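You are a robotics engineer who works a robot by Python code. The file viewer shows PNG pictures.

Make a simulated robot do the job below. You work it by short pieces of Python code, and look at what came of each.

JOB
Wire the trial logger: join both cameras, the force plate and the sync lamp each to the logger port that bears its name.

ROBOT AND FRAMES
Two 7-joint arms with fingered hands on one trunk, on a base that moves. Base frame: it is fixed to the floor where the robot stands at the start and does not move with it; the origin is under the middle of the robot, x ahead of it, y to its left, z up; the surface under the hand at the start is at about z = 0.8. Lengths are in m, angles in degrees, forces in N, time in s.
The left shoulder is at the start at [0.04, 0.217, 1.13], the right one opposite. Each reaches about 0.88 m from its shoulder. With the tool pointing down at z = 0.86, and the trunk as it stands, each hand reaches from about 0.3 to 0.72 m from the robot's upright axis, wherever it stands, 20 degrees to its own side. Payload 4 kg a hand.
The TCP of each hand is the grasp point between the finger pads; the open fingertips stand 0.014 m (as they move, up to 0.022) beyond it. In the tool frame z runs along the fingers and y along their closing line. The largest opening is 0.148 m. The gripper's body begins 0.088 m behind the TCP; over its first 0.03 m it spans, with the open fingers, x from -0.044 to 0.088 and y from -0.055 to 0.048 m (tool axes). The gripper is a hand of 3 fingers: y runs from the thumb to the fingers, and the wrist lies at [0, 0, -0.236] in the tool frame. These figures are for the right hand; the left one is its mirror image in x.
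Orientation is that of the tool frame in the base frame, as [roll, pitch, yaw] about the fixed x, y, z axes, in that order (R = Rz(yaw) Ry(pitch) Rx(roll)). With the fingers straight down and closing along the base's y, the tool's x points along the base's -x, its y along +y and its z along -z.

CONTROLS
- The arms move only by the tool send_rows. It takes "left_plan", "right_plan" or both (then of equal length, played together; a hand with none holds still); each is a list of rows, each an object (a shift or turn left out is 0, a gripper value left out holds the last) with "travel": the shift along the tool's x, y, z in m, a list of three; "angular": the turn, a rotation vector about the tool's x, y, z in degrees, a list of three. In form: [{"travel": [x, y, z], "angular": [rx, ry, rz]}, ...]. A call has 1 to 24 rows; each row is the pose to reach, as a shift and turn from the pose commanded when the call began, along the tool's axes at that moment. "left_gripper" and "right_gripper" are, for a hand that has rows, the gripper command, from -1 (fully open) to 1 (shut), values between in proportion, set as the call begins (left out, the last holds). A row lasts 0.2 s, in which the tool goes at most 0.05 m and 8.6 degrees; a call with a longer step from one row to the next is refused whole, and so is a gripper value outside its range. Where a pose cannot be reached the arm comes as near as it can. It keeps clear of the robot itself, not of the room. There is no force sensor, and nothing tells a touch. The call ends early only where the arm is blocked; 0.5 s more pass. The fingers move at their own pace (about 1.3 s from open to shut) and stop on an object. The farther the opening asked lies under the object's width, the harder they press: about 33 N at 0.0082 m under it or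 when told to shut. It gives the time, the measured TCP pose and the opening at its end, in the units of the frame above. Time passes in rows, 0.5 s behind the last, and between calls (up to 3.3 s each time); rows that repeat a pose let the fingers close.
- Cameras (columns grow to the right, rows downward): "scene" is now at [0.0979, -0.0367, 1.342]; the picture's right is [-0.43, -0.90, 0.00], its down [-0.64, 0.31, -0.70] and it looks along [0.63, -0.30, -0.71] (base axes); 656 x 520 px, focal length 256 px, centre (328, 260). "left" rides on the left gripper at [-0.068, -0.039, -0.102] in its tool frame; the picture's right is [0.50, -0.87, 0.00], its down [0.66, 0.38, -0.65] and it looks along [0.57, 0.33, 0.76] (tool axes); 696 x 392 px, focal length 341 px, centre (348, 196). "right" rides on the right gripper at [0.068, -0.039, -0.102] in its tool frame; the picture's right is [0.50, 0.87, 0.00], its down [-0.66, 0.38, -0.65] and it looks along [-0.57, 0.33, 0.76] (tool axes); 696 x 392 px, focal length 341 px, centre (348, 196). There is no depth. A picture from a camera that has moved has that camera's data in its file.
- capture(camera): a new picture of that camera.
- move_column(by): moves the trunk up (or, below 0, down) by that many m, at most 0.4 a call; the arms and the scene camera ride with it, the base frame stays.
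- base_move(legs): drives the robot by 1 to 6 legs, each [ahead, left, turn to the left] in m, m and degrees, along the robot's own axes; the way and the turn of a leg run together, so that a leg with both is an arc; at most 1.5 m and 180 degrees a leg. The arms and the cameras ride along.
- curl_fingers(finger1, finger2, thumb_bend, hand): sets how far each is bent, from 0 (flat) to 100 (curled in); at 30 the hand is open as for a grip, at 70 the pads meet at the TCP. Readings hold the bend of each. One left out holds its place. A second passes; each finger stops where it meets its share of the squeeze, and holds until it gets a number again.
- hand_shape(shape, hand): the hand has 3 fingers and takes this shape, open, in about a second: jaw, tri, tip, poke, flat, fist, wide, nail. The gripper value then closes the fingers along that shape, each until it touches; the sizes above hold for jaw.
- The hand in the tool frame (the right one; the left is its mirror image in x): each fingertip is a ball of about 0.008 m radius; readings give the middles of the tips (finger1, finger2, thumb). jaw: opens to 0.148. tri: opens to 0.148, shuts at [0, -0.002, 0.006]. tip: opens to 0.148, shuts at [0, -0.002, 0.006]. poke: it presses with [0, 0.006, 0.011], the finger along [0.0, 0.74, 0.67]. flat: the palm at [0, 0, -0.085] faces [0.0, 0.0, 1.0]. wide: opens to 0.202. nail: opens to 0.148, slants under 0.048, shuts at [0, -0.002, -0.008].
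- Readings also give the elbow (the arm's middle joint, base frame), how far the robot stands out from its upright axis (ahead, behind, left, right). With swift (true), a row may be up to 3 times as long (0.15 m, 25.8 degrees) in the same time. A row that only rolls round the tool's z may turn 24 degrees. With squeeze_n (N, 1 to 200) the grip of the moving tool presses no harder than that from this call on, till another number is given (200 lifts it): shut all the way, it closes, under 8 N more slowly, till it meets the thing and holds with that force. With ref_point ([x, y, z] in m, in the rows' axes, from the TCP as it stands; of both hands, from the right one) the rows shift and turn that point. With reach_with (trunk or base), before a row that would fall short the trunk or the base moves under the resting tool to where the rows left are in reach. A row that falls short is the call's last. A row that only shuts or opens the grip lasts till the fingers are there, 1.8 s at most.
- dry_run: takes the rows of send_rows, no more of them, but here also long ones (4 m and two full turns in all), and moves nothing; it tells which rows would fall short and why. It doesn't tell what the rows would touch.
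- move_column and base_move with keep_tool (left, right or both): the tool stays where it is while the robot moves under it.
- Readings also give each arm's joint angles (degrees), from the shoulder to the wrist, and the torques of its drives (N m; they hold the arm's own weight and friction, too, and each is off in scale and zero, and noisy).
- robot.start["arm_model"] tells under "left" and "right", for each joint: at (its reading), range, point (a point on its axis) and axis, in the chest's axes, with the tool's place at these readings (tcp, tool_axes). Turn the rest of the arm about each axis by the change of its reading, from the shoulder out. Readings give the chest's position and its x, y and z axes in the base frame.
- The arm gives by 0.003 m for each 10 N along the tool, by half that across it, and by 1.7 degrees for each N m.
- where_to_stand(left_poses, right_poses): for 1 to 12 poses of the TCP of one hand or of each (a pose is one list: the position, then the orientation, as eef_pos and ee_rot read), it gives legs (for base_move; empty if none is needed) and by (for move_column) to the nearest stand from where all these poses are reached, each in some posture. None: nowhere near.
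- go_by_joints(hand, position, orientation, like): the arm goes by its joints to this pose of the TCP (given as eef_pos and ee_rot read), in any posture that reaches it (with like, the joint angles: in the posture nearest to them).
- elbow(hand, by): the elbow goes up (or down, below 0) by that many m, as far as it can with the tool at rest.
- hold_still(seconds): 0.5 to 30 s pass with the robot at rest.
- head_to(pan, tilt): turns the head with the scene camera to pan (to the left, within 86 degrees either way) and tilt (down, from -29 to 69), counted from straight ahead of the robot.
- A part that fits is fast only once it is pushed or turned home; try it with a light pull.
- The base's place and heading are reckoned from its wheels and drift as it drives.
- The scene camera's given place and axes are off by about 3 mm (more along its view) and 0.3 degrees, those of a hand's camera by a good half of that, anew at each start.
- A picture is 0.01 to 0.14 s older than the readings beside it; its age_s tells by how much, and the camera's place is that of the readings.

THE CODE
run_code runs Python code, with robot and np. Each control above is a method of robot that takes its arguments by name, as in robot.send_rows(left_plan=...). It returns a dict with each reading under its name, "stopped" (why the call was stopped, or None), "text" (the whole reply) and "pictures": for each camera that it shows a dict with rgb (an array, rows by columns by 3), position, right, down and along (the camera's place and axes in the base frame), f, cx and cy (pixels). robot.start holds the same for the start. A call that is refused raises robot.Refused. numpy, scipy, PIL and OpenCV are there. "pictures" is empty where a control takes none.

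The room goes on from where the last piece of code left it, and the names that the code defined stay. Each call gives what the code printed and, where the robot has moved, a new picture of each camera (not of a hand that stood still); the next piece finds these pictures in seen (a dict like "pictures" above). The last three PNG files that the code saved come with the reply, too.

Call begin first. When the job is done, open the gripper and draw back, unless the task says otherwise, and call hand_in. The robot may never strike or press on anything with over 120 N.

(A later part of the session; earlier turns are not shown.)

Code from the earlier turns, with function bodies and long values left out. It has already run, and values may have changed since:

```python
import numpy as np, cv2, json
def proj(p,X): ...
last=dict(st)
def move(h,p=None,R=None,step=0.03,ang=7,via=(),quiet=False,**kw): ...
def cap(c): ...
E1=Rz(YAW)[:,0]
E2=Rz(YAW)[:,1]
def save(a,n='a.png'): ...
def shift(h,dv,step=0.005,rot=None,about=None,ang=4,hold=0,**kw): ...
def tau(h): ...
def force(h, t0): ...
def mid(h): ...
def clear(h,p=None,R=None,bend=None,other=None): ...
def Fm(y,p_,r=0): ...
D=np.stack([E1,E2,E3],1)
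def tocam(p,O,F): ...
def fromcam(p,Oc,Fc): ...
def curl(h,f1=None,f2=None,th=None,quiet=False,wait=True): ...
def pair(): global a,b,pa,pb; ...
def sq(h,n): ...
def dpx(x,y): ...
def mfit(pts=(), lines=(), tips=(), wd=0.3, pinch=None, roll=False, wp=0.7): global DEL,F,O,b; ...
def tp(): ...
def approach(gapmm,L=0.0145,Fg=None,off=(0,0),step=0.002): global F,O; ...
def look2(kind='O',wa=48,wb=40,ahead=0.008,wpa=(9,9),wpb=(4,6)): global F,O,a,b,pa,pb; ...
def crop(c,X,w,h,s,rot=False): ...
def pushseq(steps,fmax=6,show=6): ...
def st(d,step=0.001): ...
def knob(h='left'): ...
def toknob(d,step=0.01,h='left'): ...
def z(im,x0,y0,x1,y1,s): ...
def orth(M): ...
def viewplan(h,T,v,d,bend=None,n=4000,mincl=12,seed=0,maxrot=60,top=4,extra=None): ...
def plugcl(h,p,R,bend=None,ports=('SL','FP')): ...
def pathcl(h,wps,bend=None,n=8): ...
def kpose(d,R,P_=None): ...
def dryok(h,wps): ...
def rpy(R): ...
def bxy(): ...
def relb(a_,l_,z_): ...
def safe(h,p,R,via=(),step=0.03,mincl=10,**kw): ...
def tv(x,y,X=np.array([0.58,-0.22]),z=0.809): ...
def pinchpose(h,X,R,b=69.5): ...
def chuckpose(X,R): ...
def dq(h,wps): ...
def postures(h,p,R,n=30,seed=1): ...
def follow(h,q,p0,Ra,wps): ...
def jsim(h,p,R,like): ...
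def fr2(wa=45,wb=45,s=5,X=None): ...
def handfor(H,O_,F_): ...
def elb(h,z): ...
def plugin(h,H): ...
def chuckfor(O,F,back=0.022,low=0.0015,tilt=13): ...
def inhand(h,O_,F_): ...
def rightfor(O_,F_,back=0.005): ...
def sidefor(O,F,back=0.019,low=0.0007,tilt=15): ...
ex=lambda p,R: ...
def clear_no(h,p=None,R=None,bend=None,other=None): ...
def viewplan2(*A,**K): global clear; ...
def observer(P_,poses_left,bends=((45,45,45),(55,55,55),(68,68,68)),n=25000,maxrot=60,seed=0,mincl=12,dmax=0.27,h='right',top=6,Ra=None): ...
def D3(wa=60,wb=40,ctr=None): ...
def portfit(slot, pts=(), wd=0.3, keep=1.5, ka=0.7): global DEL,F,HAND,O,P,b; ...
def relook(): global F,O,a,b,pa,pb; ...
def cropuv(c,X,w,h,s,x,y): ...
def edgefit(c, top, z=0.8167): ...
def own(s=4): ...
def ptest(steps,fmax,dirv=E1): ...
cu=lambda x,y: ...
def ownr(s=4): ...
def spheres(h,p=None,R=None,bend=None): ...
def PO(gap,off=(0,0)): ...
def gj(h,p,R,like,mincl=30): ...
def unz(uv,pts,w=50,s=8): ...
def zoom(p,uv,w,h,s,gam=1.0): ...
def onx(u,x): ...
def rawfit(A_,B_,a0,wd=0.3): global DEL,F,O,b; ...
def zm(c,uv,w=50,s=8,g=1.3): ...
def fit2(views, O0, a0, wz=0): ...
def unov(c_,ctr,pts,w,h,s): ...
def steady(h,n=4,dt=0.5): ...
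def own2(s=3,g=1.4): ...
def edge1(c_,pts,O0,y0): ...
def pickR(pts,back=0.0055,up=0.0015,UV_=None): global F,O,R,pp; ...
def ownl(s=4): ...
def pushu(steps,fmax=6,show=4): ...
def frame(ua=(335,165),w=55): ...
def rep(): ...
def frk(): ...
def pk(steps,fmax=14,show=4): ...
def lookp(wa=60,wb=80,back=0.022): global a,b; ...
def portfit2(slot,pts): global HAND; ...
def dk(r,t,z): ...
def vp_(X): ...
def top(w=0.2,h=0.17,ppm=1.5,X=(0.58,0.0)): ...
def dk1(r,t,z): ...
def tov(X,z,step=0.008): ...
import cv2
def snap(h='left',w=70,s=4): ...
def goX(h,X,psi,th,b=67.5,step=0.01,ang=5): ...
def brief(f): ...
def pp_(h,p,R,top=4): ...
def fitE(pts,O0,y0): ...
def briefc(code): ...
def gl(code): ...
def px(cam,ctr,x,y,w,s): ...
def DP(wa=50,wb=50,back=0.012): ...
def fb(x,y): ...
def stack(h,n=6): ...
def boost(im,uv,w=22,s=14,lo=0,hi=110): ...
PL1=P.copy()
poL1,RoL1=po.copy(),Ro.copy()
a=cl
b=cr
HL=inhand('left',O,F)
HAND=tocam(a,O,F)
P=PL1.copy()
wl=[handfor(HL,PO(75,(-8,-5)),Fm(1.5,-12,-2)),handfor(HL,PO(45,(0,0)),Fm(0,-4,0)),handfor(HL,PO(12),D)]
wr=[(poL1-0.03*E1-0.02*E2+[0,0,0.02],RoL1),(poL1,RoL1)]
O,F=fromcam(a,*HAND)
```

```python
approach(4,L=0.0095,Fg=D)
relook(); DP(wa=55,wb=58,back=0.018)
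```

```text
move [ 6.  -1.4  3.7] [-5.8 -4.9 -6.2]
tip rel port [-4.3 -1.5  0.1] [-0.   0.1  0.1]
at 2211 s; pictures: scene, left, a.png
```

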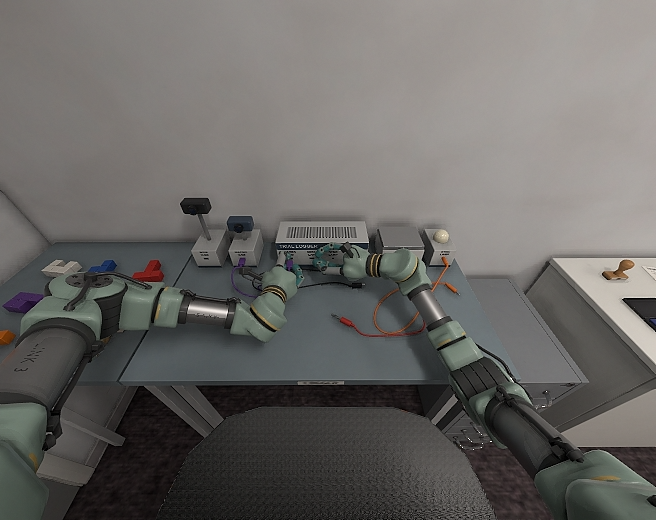

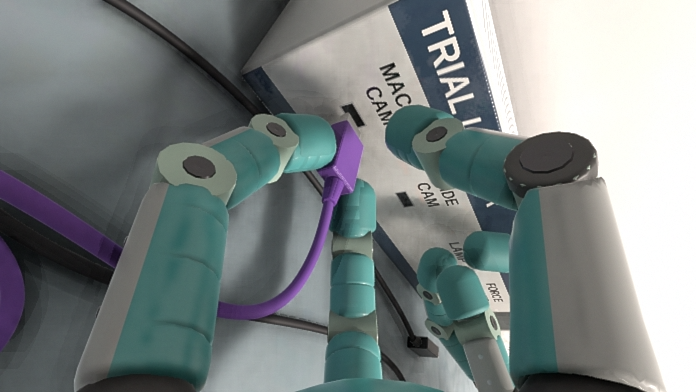

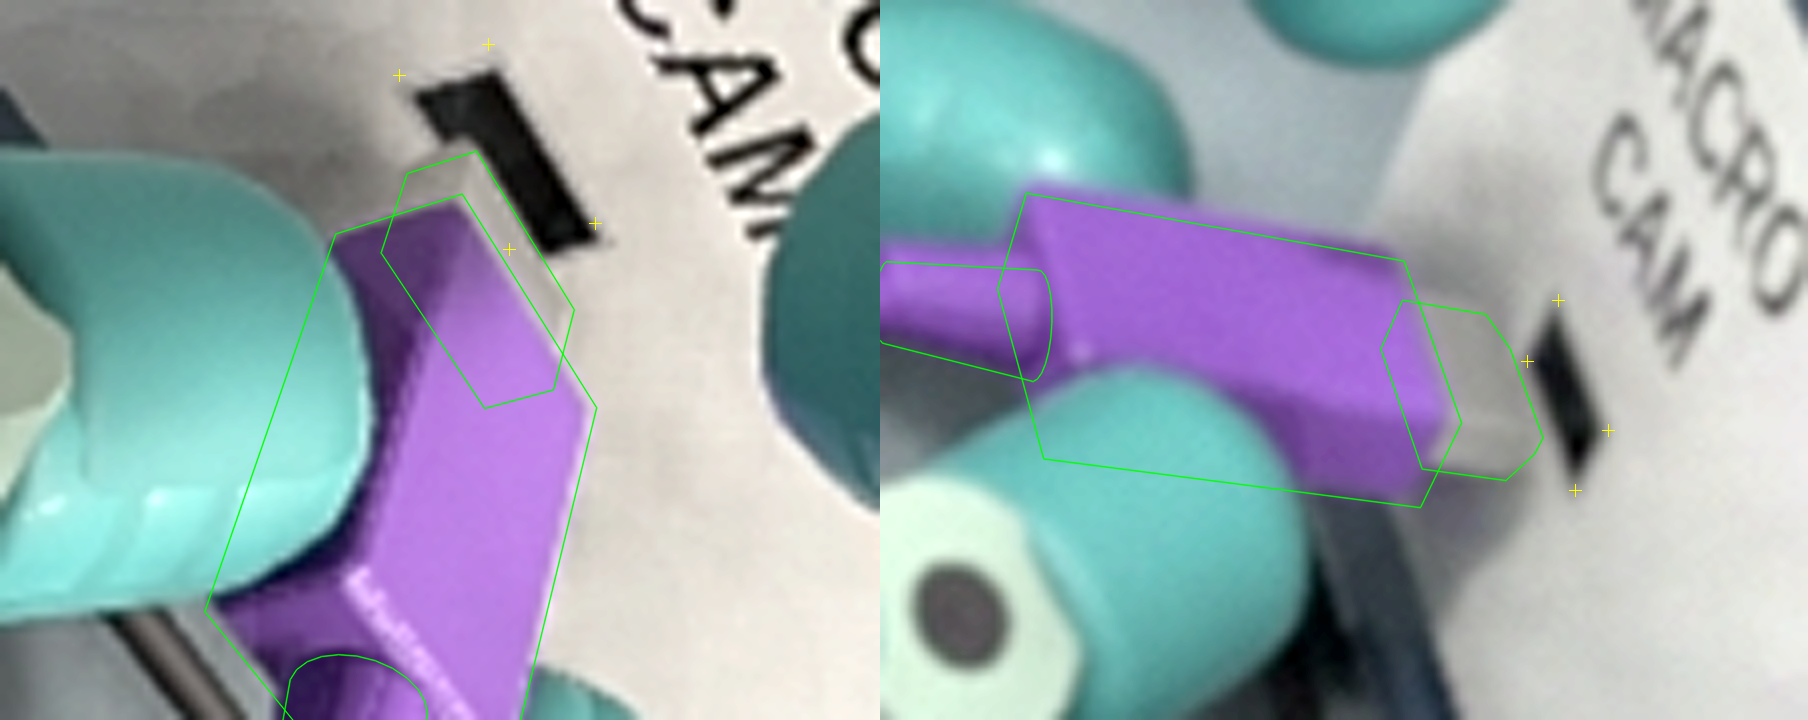

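```python
portfit([(495,66,(1,1)),(410,95,(1,-1)),(607,245,(-1,1)),(1557,303,(1,1)),(1528,362,(1,-1)),(1576,492,(-1,-1)),(1606,432,(-1,1))],
 [(460,203,(-0.3,7.7,3.7)),(333,240,(-0.3,7.7,-3.7)),(590,410,(-0.3,-7.7,3.7)),(350,575,(-27.7,7.7,3.7)),(207,605,(-27.7,7.7,-3.7)),
  (1028,178,(-27.7,7.7,3.7)),(1395,250,(-0.3,7.7,3.7)),(1450,415,(-0.3,-7.7,3.7)),(1412,500,(-0.3,-7.7,-3.7)),(1082,350,(-27.7,-7.7,3.7))],keep=1.0,ka=0.3)
def depth(col='P',n=2):
    im=np.mean([cap('right')['rgb'].astype(np.float32) for _ in range(n)],0)
    vals=[]
    for yy in (-5,-2,1,4):
        gs=np.arange(-20,3,0.1)
        U=np.array([proj(b,P+D@np.array([g_*1e-3,yy*1e-3,0.0039])) for g_ in gs])-0.5
        s_=cv2.remap(im,U[:,0].astype(np.float32)[None],U[:,1].astype(np.float32)[None],cv2.INTER_LINEAR)[0]
        m_=(s_[:,2]+s_[:,0])/2-s_[:,1] if col=='P' else -s_.mean(1)
        hi=np.median(m_[:30]); lo=np.percentile(m_[30:],10); k_=np.argmax(m_<(hi+lo)/2)
        vals.append(gs[k_])
    return round(float(np.mean(vals))+9.5,1)
print('gauge',depth())
approach(1.2,L=0.0095,Fg=D)
relook(); print('gauge',depth()); DP(wa=40,wb=40,back=0.006)
```

```text
res [ 0.4 -0.  -0.1  0.2 -0.3 -0.2  0.1 -0.3 -0.2  0.1 -0.1  0.1  0.3  0.  -0.4 -0.1  0.7 -0.1 -0.7  0.  -0.5 -0.1  1.   0.1  0.2  0.6  0.5  0.8  0.2 -0.2  0.
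 -1.1 -0.9 -0. ] 
d [-0.1 -0.2 -0.5] dP [-0.7 -1.1  0.2] dO [-0.3  0.3 -0. ] ypr [-0.4 -0.7  0.7] tip rel port [-4.  -0.2 -0.2]
gauge -4.1
move [2.3 0.2 0.2] [-0.7 -0.7  0.4]
tip rel port [-1.8  0.4  0.8] [ 0.1 -0.1  0.1]
gauge -1.7
at 2212 s; pictures: scene, a.png
```

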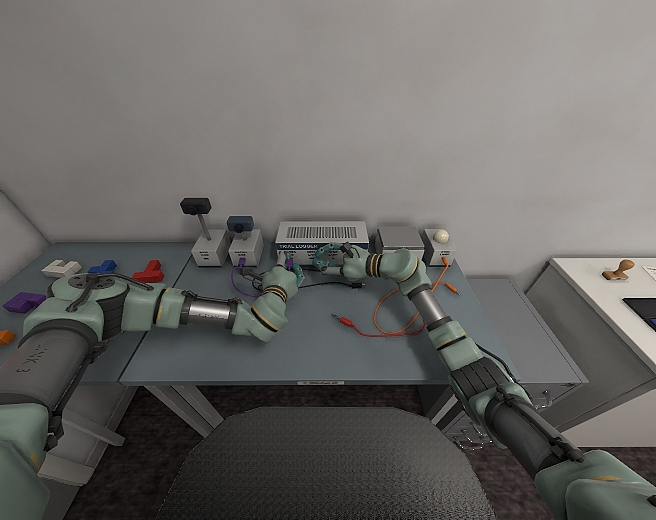

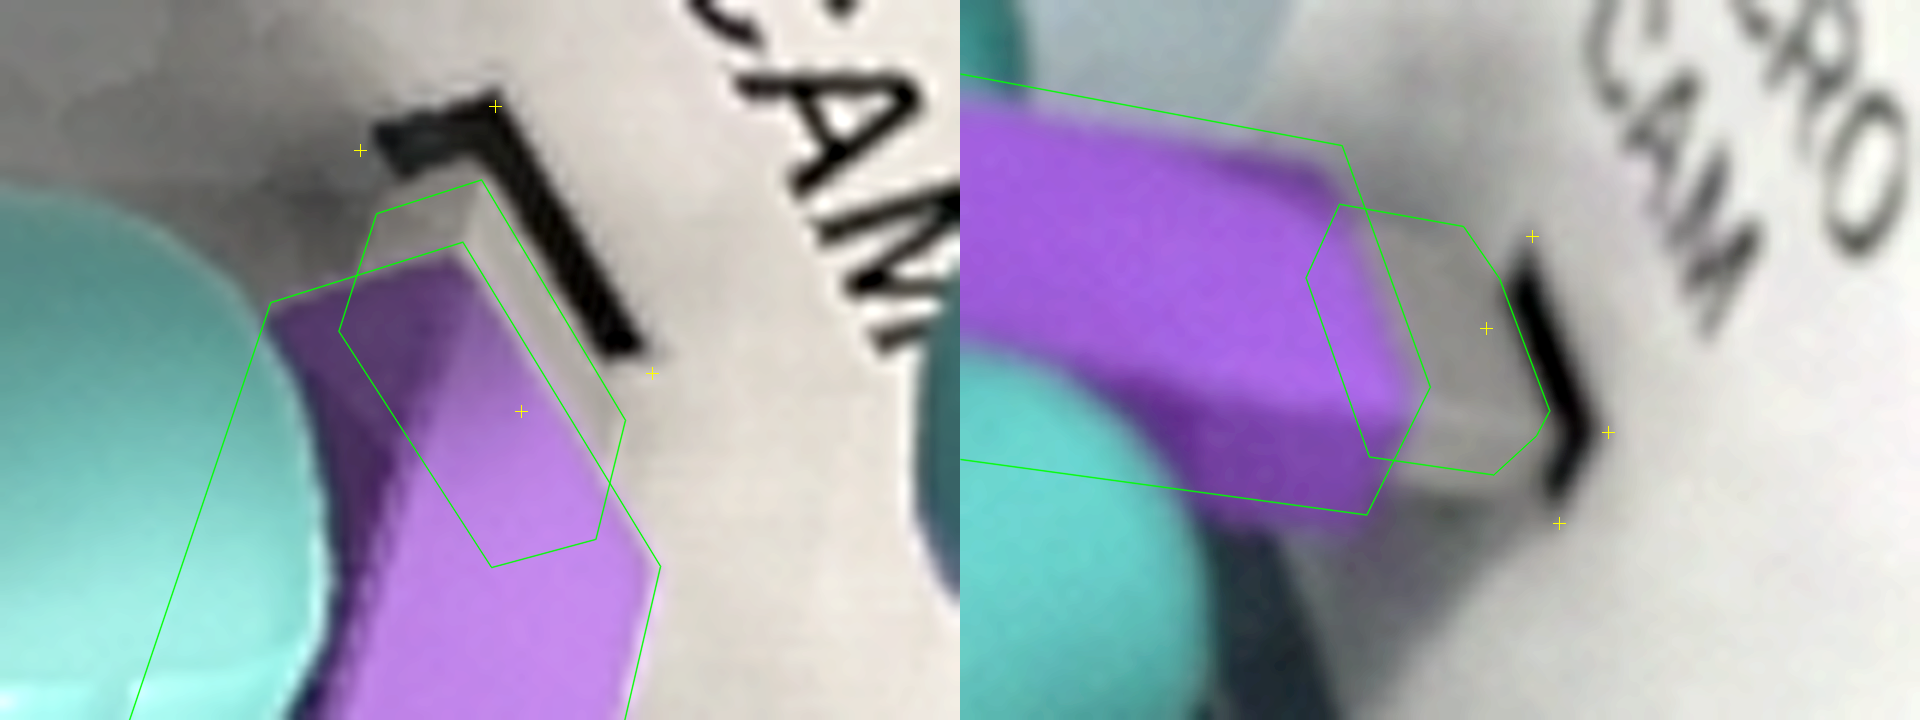

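```python
portfit([(497,85,(1,1)),(368,127,(1,-1)),(655,350,(-1,1)),(1530,238,(1,1)),(1557,518,(-1,-1)),(1605,432,(-1,1))],
 [(457,257,(-0.3,7.7,3.7)),(265,318,(-0.3,7.7,-3.7)),(655,572,(-0.3,-7.7,3.7)),(1325,165,(-0.3,7.7,3.7)),(1415,410,(-0.3,-7.7,3.7)),(1355,540,(-0.3,-7.7,-3.7))],keep=1.5,ka=1.0)
e=(O+F[:,0]*0.0095-P)@D*1000; print(e)
t0=tau('left')
def frame2():
    l_=cap('left'); r_=dict(b); r_['rgb']=cap('right')['rgb']
    A_=zoom(l_,(345,145),40,45,4); B_=np.clip(zoom(r_,proj(r_,P-E1*0.012),40,32,4)*1.45,0,255).astype(np.uint8)
    return np.vstack([A_,B_])
def pushg(steps,fmax=4.0,show=6,col='P',rots=None):
    ims=[]
    for i_,d_ in enumerate(steps):
        rv=None if rots is None else D@np.array(rots[i_],float)
        shift('left',D@np.array(d_,float)*1e-3,step=0.0015,rot=rv,about=P-E1*0.002,ang=1.5,hold=1)
        F_=force('left',t0)
        print('depth',depth(col),'mid',np.round((mid('left')-P)@D*1e3,1),'F',np.round(F_,1),np.round(np.array(last['left_fingertips'])[:2]*1e3,1).tolist())
        ims.append(frame2())
        if np.linalg.norm(F_)>fmax or last.get('stopped'): break
    save(np.hstack(ims[-show:]),'a.png')
pushg([(0.3,-e[1],-e[2])]+[(0.6,0,0)]*7,fmax=3.6)
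```

```text
res [ 0.2 -0.2 -0.4  0.1  0.2  0.2 -0.  -0.3 -0.   0.4  0.1 -0.  -0.2  0.2  1.  -0.2 -0.7 -0.1  0.2  0.9 -0.2 -0.  -0.  -1. ] 
d [0.7 1.3 0.2] dP [0.  0.8 0.6] dO [-0.1 -0.  -0.1] ypr [ 0.3 -0.2 -0. ] tip rel port [-2.  -0.5  0.1]
[-1.5242 -0.4754  0.0695]
depth -1.2 mid [-30.4  -0.4  -0.9] F [-0.5  0.1  0.3] [[-13.1, 8.2, 6.4], [16.6, 8.2, 8.2]]
depth 0.2 mid [-29.5  -0.3  -1.5] F [-1.8  0.2  0.7] [[-13.1, 8.2, 6.4], [16.6, 8.2, 8.2]]
depth 0.3 mid [-29.4  -0.4  -1.4] F [-0.9  0.4  0.2] [[-13.1, 8.2, 6.4], [16.6, 8.2, 8.2]]
depth -0.0 mid [-29.4  -0.2  -1.9] F [ 0.4 -0.4 -0.6] [[-13.1, 8.2, 6.4], [16.6, 8.2, 8.2]]
depth 0.5 mid [-28.6  -1.7  -0.7] F [-1.3 -0.1 -0.2] [[-13.1, 8.2, 6.4], [16.6, 8.2, 8.2]]
depth 0.5 mid [-28.5  -1.9  -2.4] F [ 0.1 -0.6 -0.4] [[-13.1, 8.2, 6.4], [16.6, 8.2, 8.2]]
depth 1.3 mid [-27.9  -0.2  -0.1] F [-3.1  0.5  0.2] [[-13.1, 8.2, 6.4], [16.6, 8.2, 8.2]]
depth 1.4 mid [-27.9  -0.   -0. ] F [-2.2 -0.  -0.2] [[-13.1, 8.2, 6.4], [16.6, 8.2, 8.2]]
at 2216 s; pictures: scene, left, a.png
```

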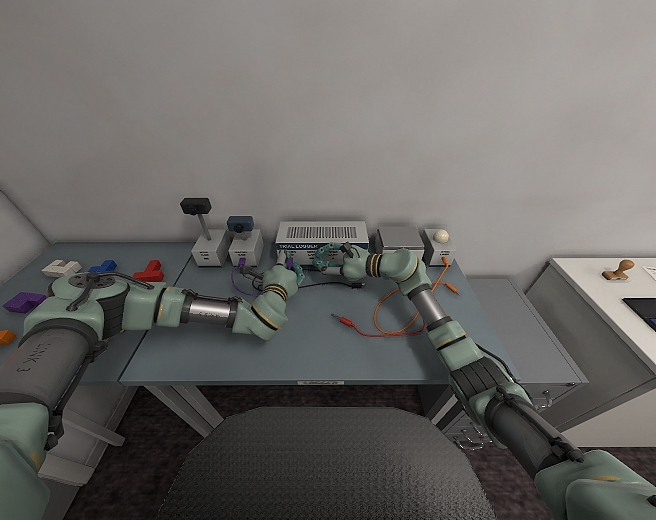

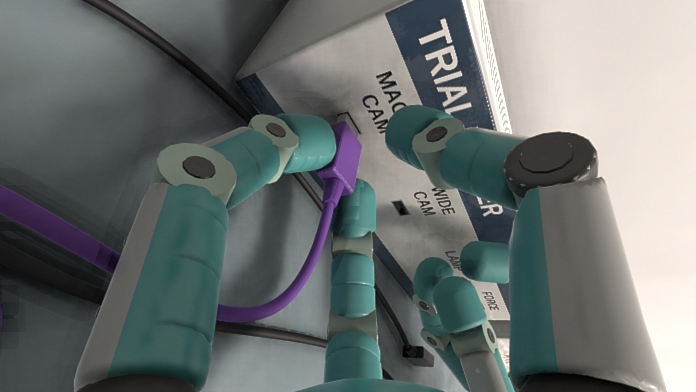

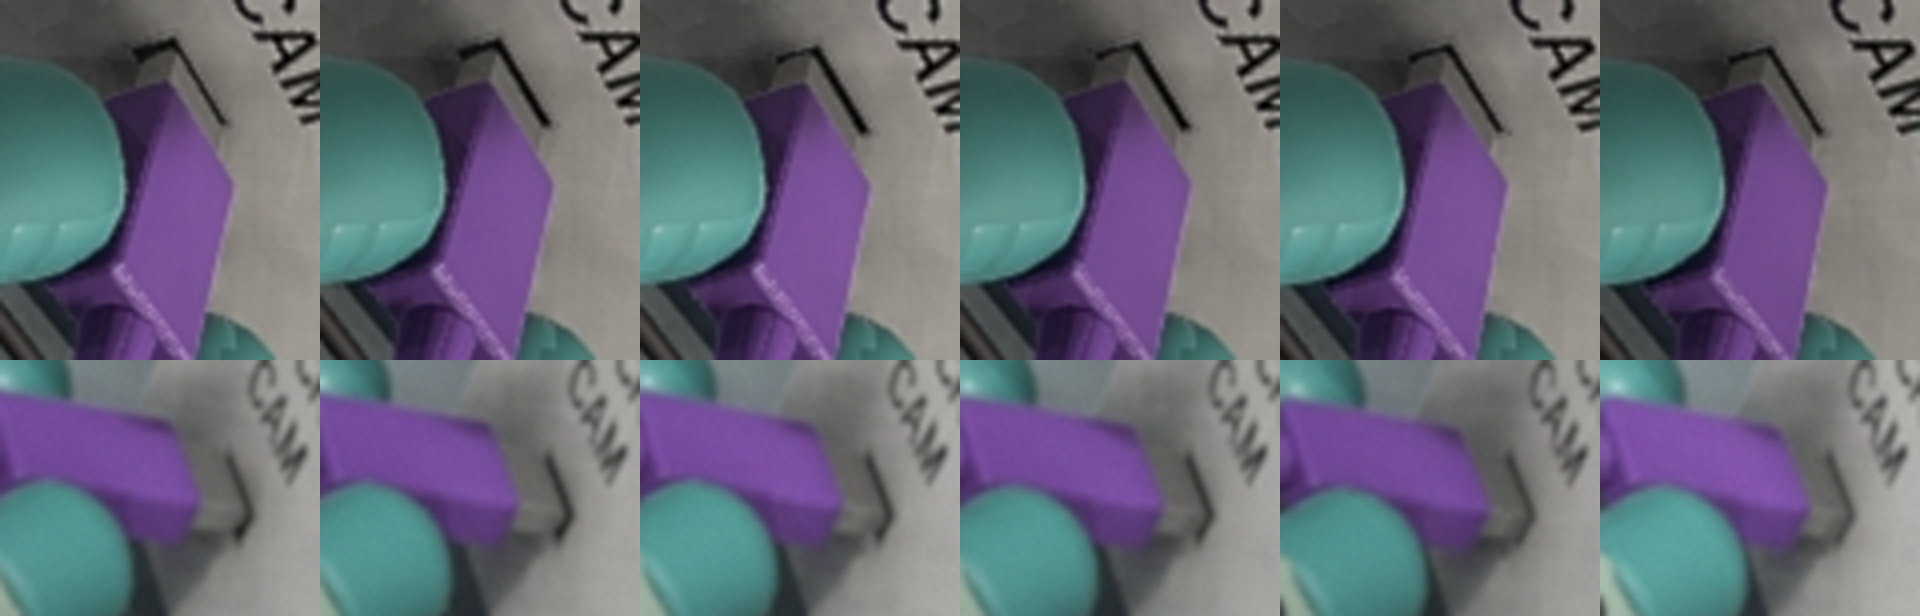

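```python
pushg([(0.2,0,0),(0,0,0),(0.2,0,0),(0,0,0)],rots=[(2,0,0),(-2,0,0),(-2,0,0),(2,0,0)],fmax=5.0)
```

```text
depth 1.6 mid [-28.2  -0.2  -2.6] F [-2.1 -0.5 -0.1] [[-13.1, 8.2, 6.4], [16.2, 9.1, 7.0]]
depth 1.9 mid [-27.9  -0.4  -2.1] F [-0.7 -0.2 -0.1] [[-13.1, 8.2, 6.4], [15.8, 9.0, 8.2]]
depth 1.9 mid [-27.5  -0.6  -2.5] F [-4.2  0.8  0.4] [[-13.1, 8.2, 6.4], [16.0, 9.1, 7.8]]
depth 1.6 mid [-27.2  -1.3  -1.6] F [-2.4 -0.2 -0.2] [[-13.1, 8.2, 6.4], [16.0, 9.1, 7.8]]
at 2219 s; pictures: scene, a.png
```

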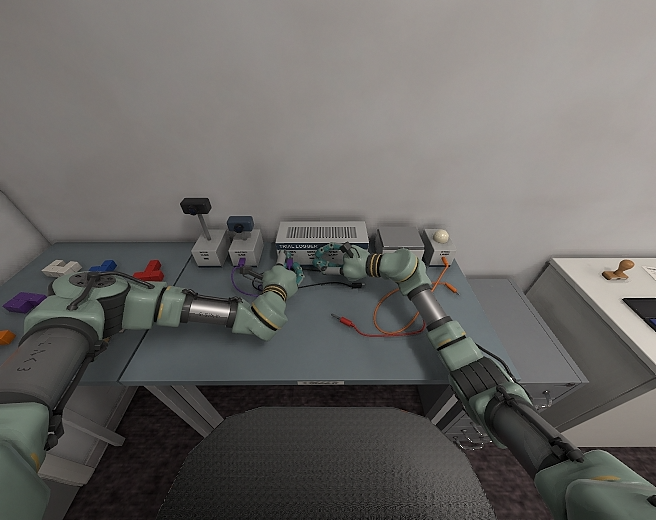

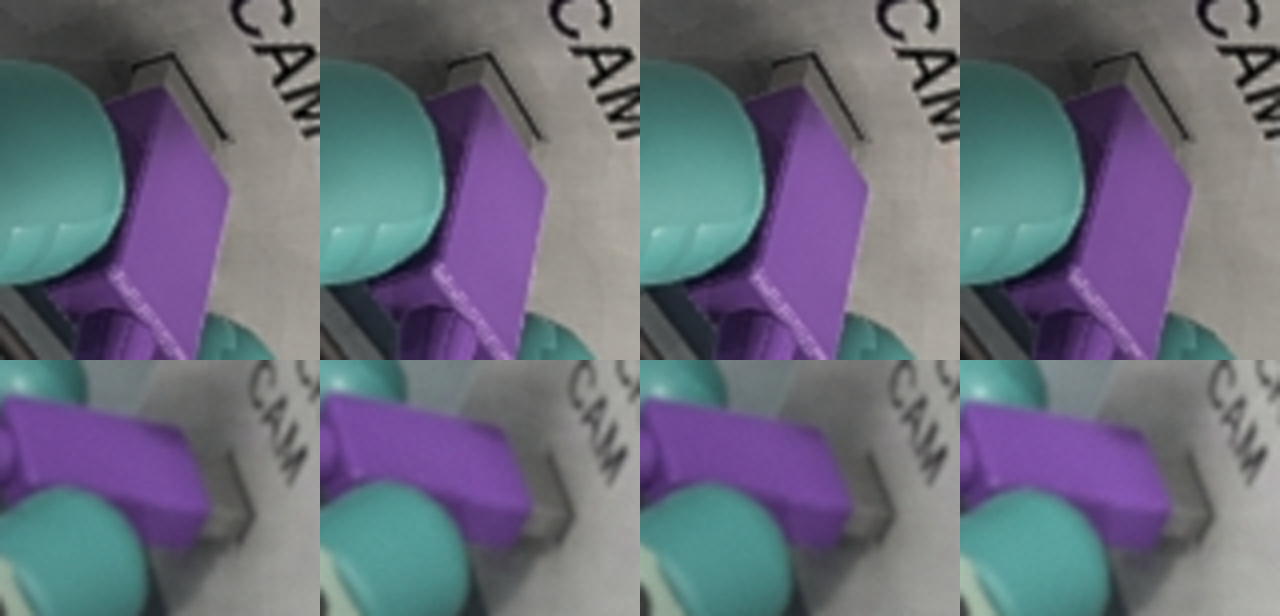

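```python
pushg([(0.5,0.2,0.3),(0.5,0,0),(0.5,0,0)],fmax=6.0)
```

```text
depth 2.0 mid [-26.6  -1.2  -2.6] F [-4.6  0.9  0.6] [[-13.1, 8.2, 6.4], [16.0, 9.1, 7.8]]
depth 2.0 mid [-26.6  -1.2  -2.5] F [-3.4  0.1 -0. ] [[-13.1, 8.2, 6.4], [16.0, 9.1, 7.8]]
depth 2.7 mid [-26.4  -0.5  -2. ] F [-5.   0.1  0.3] [[-13.1, 8.2, 6.4], [16.0, 9.1, 7.8]]
at 2221 s; pictures: scene, a.png
```

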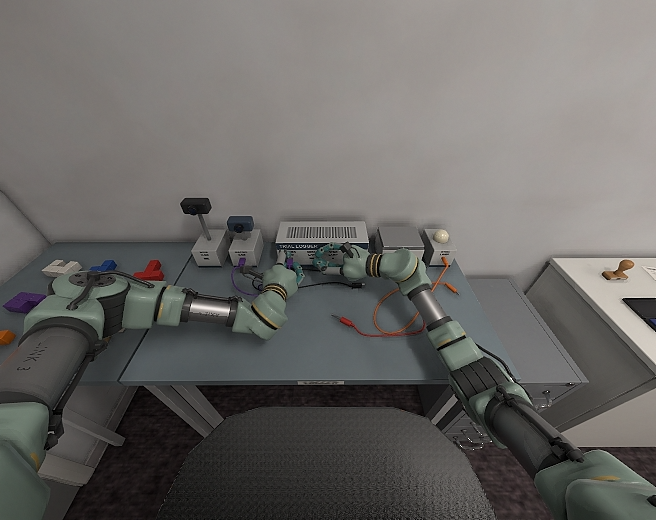

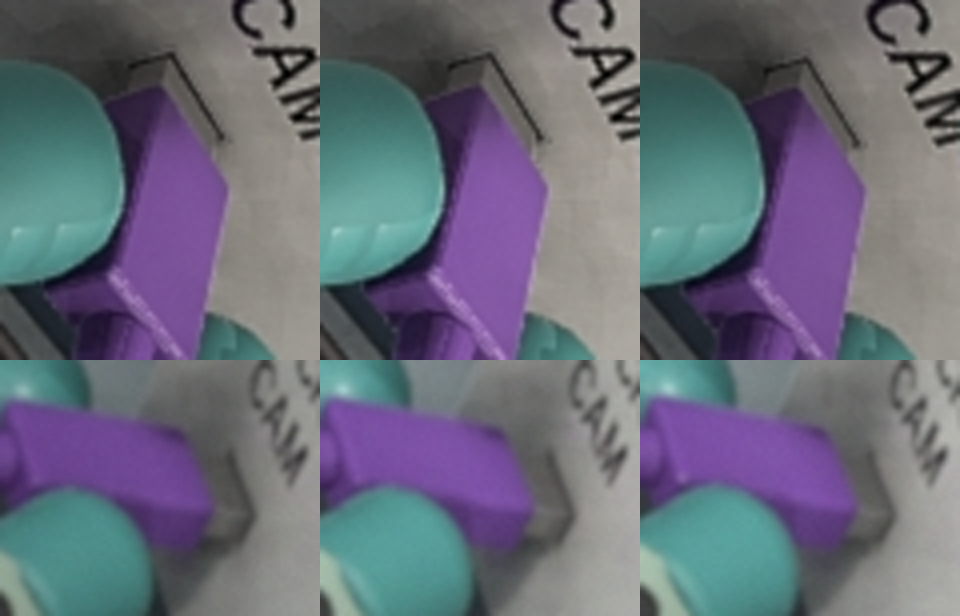

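```python
pushg([(0.6,0,0),(0.6,0,0)],fmax=7.0)
```

```text
depth 2.7 mid [-26.4  -0.5  -1.9] F [-4.5 -0.2  0.4] [[-13.1, 8.2, 6.4], [16.0, 9.1, 7.8]]
depth 2.7 mid [-24.9  -1.2  -1. ] F [-4.4  0.4  0.1] [[-13.1, 8.2, 6.4], [16.0, 9.1, 7.8]]
at 2222 s; pictures: scene, a.png
```

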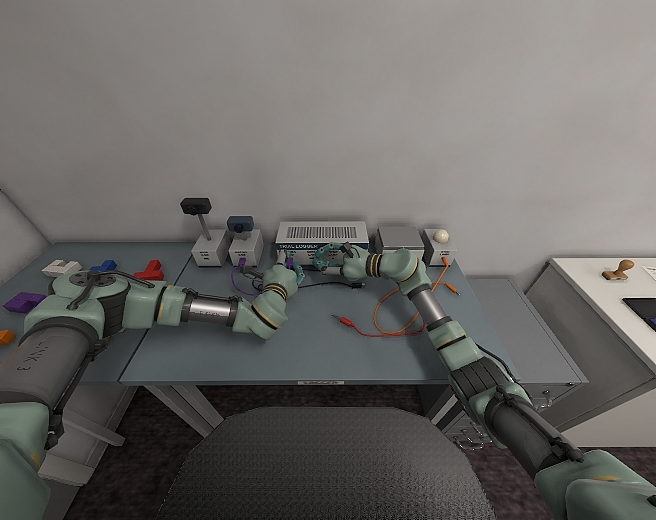

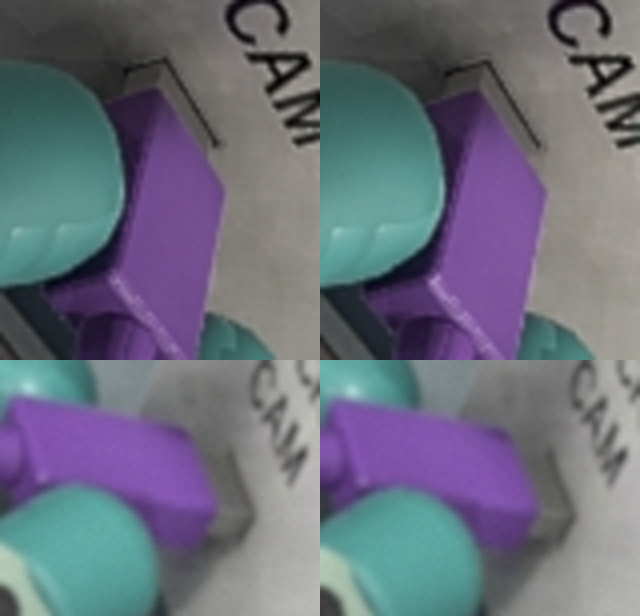

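```python
sq('left',12)
curl('left',66.4,66.4,None)
print('depth',depth(),force('left',t0)); steady('left',2)
save(frame2(),'b.png')
pushg([(0.6,0,0),(0.6,0,0)],fmax=8.0)
```

```text
bend [67.0, 63.0, 62.0] tips [[-11.0, 7.5, 6.0], [15.9, 9.5, 5.4], [0.1, -23.5, 6.2]]
depth 2.2 [-0.0536 -0.3726  0.1835]
left tips [[-15.7, 7.5, 7.3], [13.3, 5.5, 6.3], [0.1, -23.5, 6.2]] swing [2.7 3.2 0. ]
depth -7.1 mid [-23.3   2.7   0. ] F [-2.7 -0.   0.5] [[-15.2, 8.8, 7.7], [13.3, 5.5, 6.3]]
depth -7.1 mid [-23.    2.9  -0.2] F [-1.9 -0.1  0.6] [[-15.2, 8.8, 7.7], [13.3, 5.5, 6.3]]
at 2226 s; pictures: scene, b.png, a.png
```

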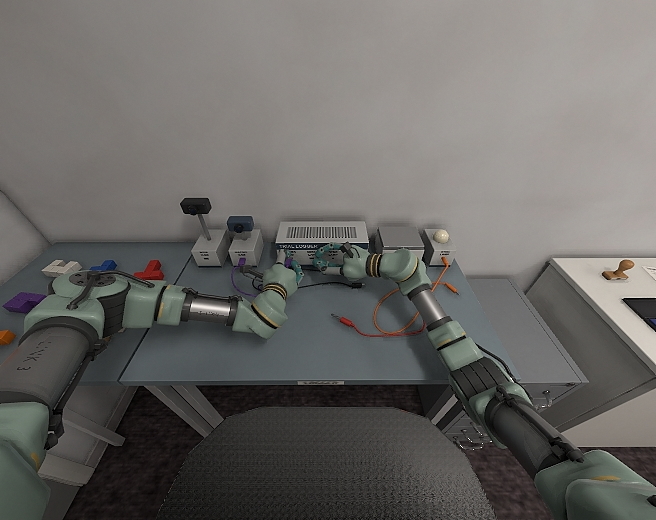

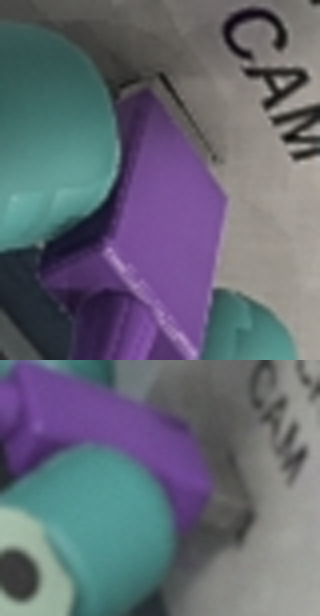

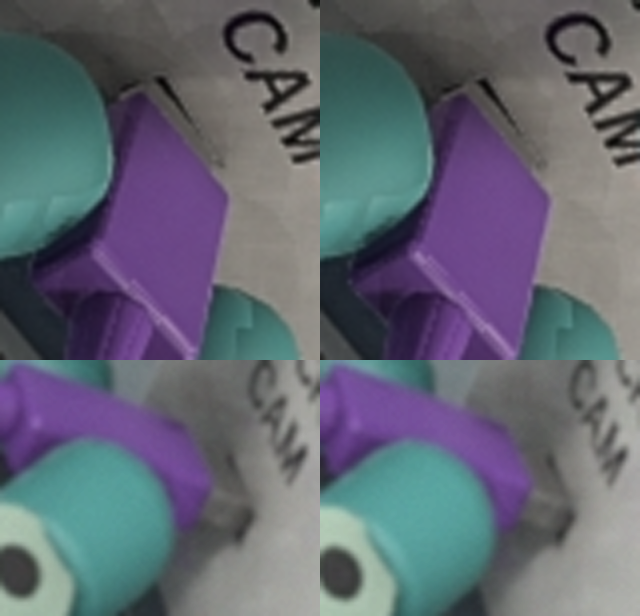

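```python
sq('left',8)
steady('left',3)
relook(); DP(wa=55,wb=58,back=0.018)
```

```text
left tips [[-12.5, 6.9, 4.9], [16.1, 11.0, 7.6], [0.1, -23.5, 6.2]] swing [0. 0. 0.]
tip rel port [6.2 0.7 0.3] [ 0.4 -0.1 -0. ]
at 2228 s; pictures: scene, left, a.png
```

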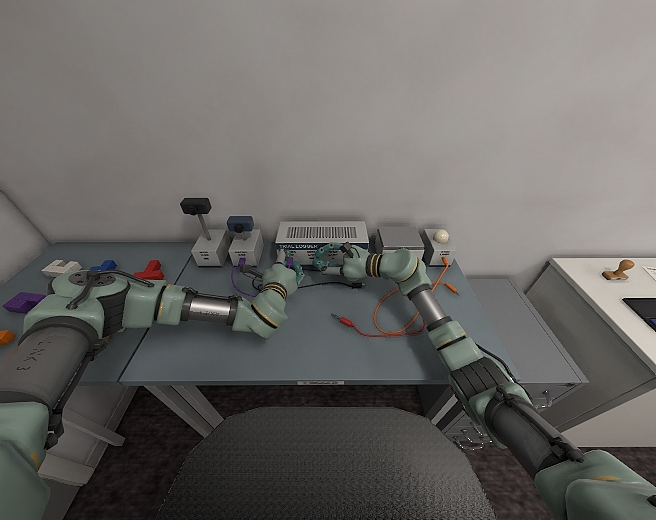

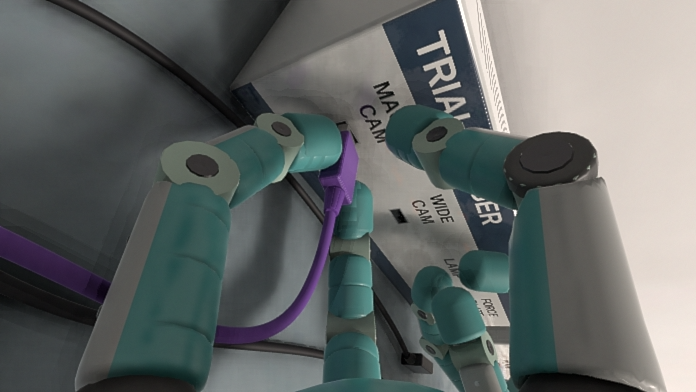

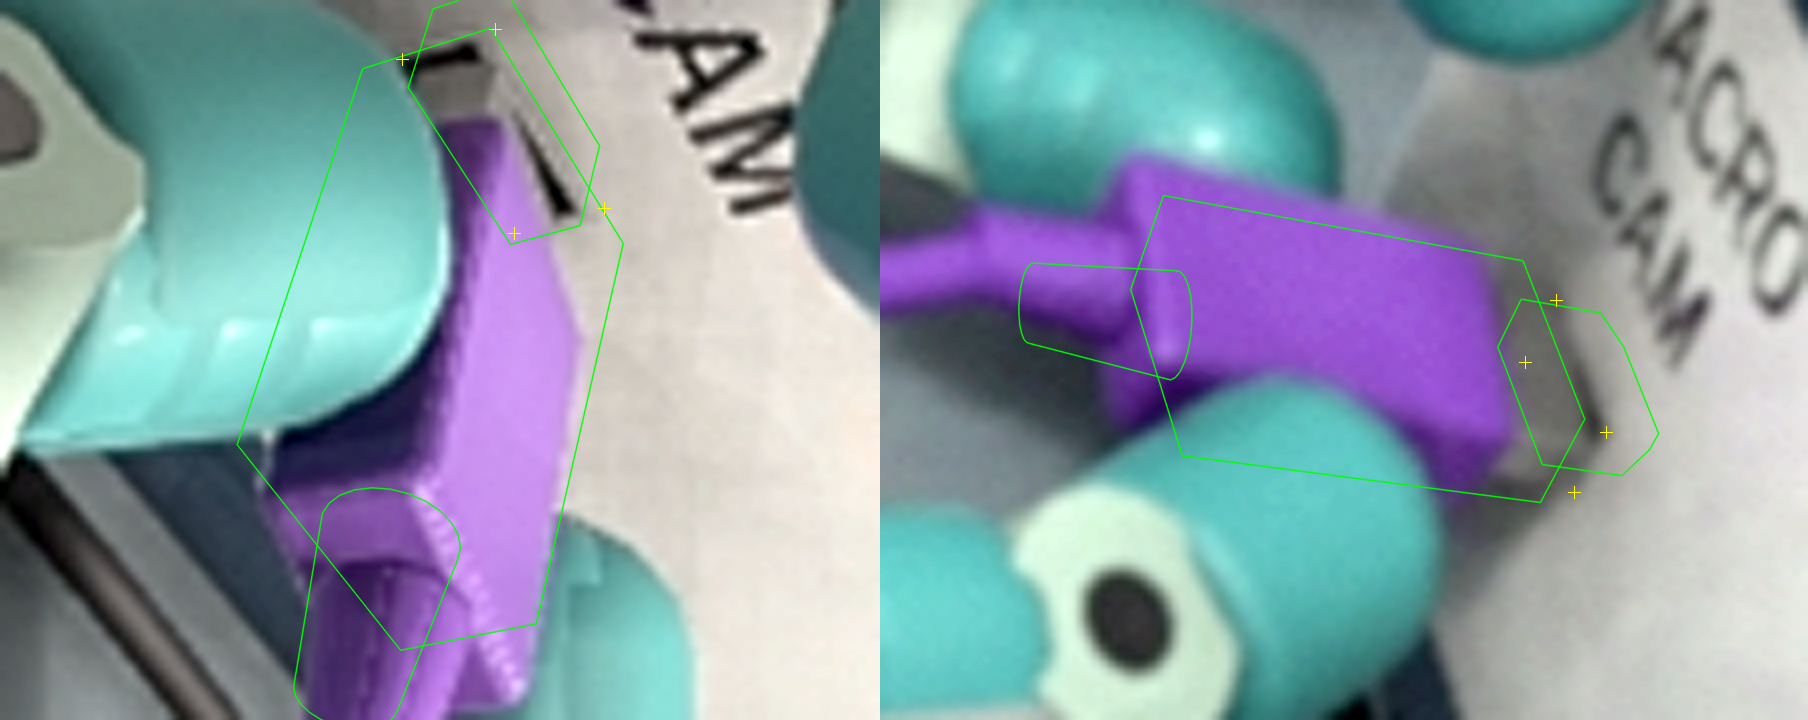

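```python
HAND=tocam(a,P-0.009*E1,Fm(0,-5,12))
portfit([(478,40,(1,1)),(582,215,(-1,1)),(1606,432,(-1,1))],
 [(503,118,(-0.3,7.7,3.7)),(583,343,(-0.3,-7.7,3.7)),(425,485,(-27.7,7.7,3.7)),(262,490,(-27.7,7.7,-3.7)),(518,700,(-27.7,-7.7,3.7)),
  (1135,152,(-27.7,7.7,3.7)),(1485,255,(-0.3,7.7,3.7)),(1513,432,(-0.3,-7.7,3.7)),(1168,355,(-27.7,-7.7,3.7)),(1115,412,(-27.7,-7.7,-3.7))],keep=0.05,ka=0.03)
DP(wa=55,wb=58,back=0.018); tp()
HL=inhand('left',O,F)
print(clear('left',*handfor(HL,PO(-4),D),bend=(65,65,62)))
```

```text
res [-0.3 -0.1  0.3  0.2  0.   0.   0.1 -0.2 -0.3 -0.5 -0.5 -0.7  1.   0.8 -0.5  0.4 -0.1  0.2  0.2 -0.   0.6  0.5 -1.  -0.9  0.4  0.4] 
d [-1.3 -1.9  0.1] dP [ 0.1 -0.3 -1.4] dO [ 1.4 -0.8 -0.4] ypr [-2.  -4.2 11.1] tip rel port [ 1.3 -0.8  0.4]
right tips [[-20.0, -75.4, 49.2], [-21.5, -83.9, 29.9], [-37.0, -72.1, 37.7]] 
left tips [[-16.8, 14.3, -2.6], [-15.7, -14.5, 0.1], [-10.5, 9.3, 29.4]]
{'desk': 10, 'L1': 8, 'other': 35}
at 2228 s; pictures: a.png
```

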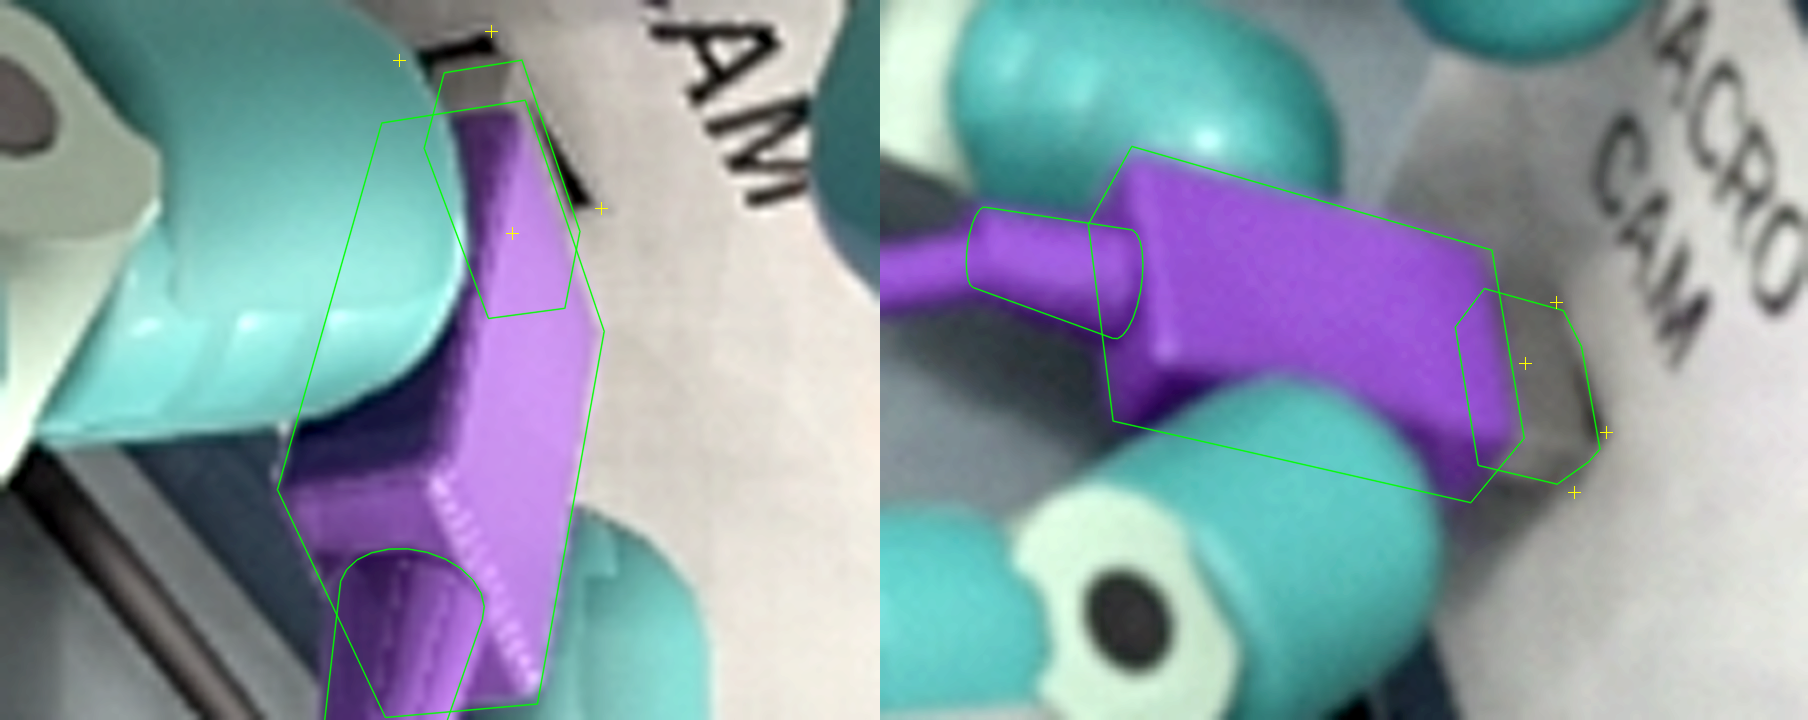

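```python
shift('left',-E1*0.004,step=0.002)
O=O-E1*0.004
approach(3,L=0.0095,Fg=D)
steady('left',2)
relook(); print(depth()); DP(wa=55,wb=58,back=0.018)
```

```text
move [-0.8  0.8 -0.3] [-11.2  -4.    2.4]
left tips [[-12.5, 6.9, 4.9], [16.6, 11.1, 8.7], [0.1, -23.5, 6.2]] swing [0. 0. 0.]
tip rel port [-2.2 -0.1  2.4] [-0.3  0.1 -0.2]
-2.1
at 2233 s; pictures: scene, left, a.png
```

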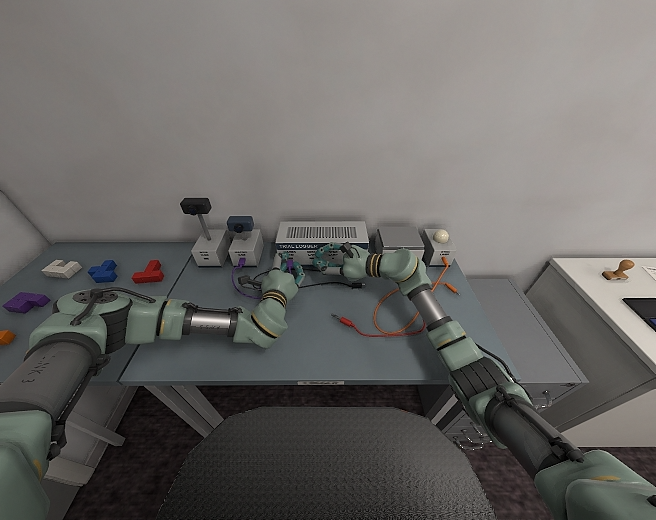

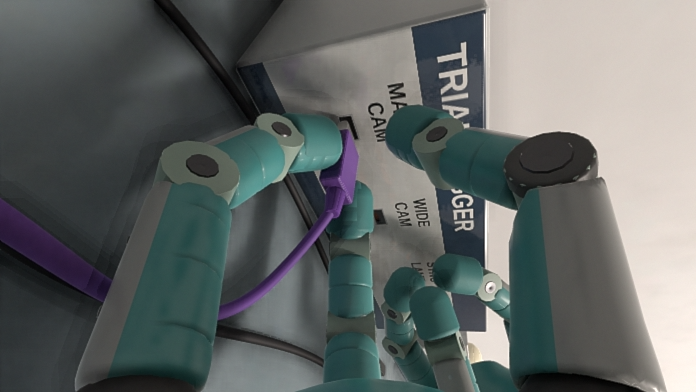

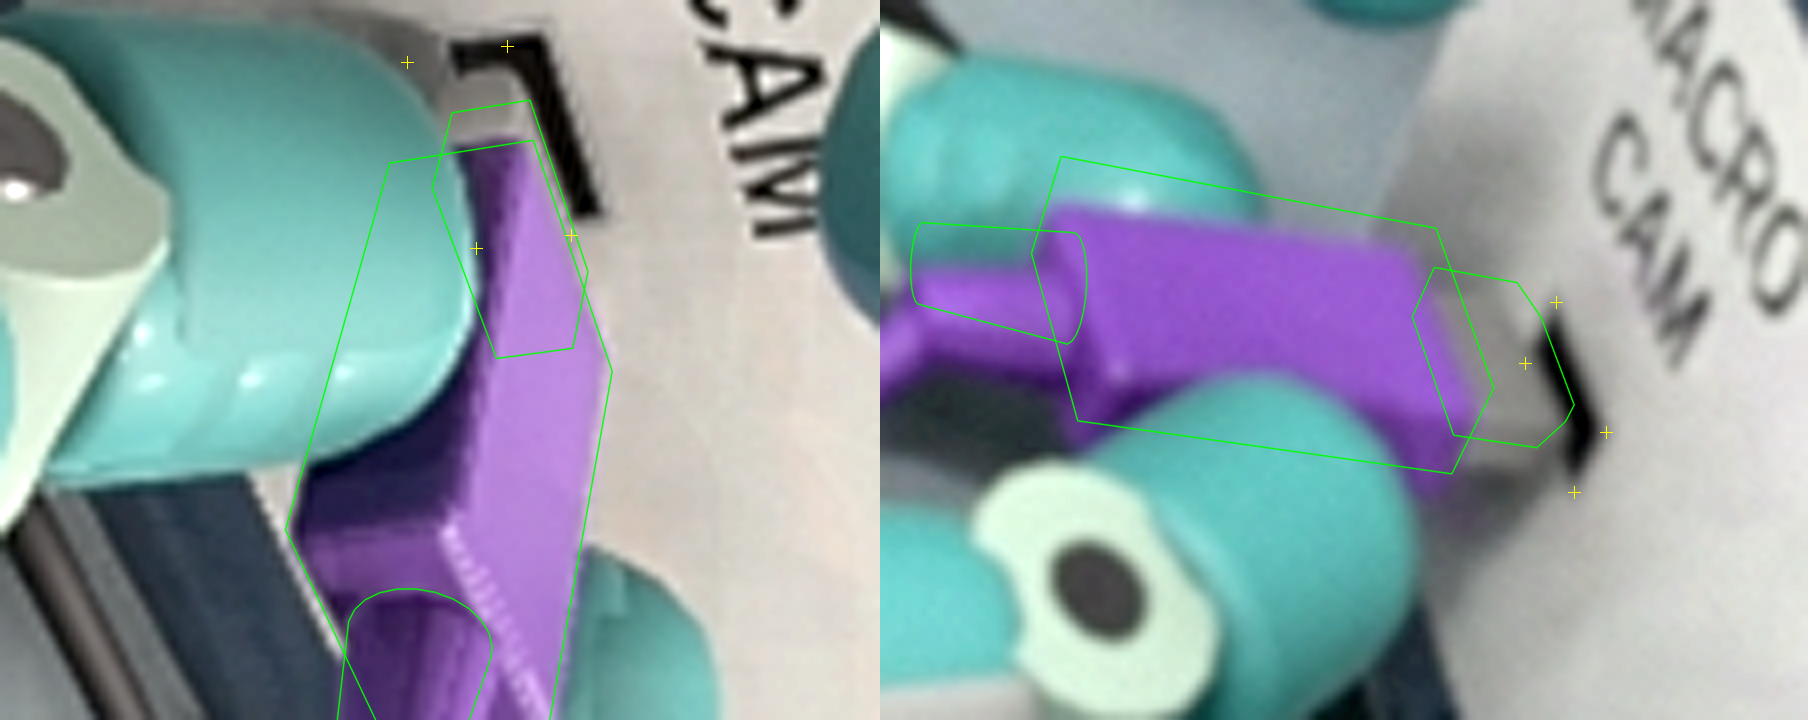

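```python
portfit([(543,30,(1,1)),(445,42,(1,-1)),(608,215,(-1,1)),(1556,302,(1,1)),(1575,492,(-1,-1)),(1606,432,(-1,1))],
 [(527,137,(-0.3,7.7,3.7)),(602,367,(-0.3,-7.7,3.7)),(447,528,(-27.7,7.7,3.7)),(287,535,(-27.7,7.7,-3.7)),
  (1058,203,(-27.7,7.7,3.7)),(1412,245,(-0.3,7.7,3.7)),(1480,415,(-0.3,-7.7,3.7)),(1440,500,(-0.3,-7.7,-3.7)),(1113,372,(-27.7,-7.7,3.7)),(1070,440,(-27.7,-7.7,-3.7))],keep=0.6,ka=0.1)
approach(1.2,L=0.0095,Fg=D)
t0=tau('left')
pushg([(0.7,0,0)]*8,fmax=4.2)
```

```text
res [ 0.1 -0.3 -0.3  0.3 -0.3  0.5  0.3 -0.2  0.1 -0.2  0.3 -0.2  0.2  0.8 -0.3 -0.6 -0.2 -0.7  0.7  0.1 -0.5 -0.4  0.7  1.3 -0.5 -0.2 -0.2 -1.3 -0.8 -0.4  0.9
  1.5] 
d [-0.2  0.9  2.3] dP [-0.2  0.9  2.4] dO [-0.4  0.9  0.1] ypr [1.5 0.6 1.3] tip rel port [-2.4  0.2  0.2]
move [ 0.7 -0.2 -0.2] [-1.3  0.6 -1.5]
depth -0.9 mid [-25.8  -1.5  -3.7] F [-2.3  0.   0.4] [[-12.5, 6.9, 4.9], [16.6, 11.1, 8.7]]
depth -0.7 mid [-25.8  -1.7  -3.5] F [-1.9  0.1  0.6] [[-12.5, 6.9, 4.9], [16.6, 11.1, 8.7]]
depth -0.2 mid [-24.5  -3.   -4.3] F [-3.1  0.3  0.8] [[-12.5, 6.9, 4.9], [16.6, 11.1, 8.7]]
depth -0.1 mid [-24.5  -3.1  -4.2] F [-2.9  0.3  0.9] [[-12.5, 6.9, 4.9], [16.6, 11.1, 8.7]]
depth 0.1 mid [-23.5  -1.3  -3.6] F [-3.9  0.8  0.9] [[-12.5, 6.9, 4.9], [16.6, 11.1, 8.7]]
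depth 0.7 mid [-23.4  -1.9  -3.6] F [-4.3  0.5  0.7] [[-12.7, 5.7, 5.0], [16.6, 11.1, 8.7]]
at 2237 s; pictures: scene, left, a.png
```

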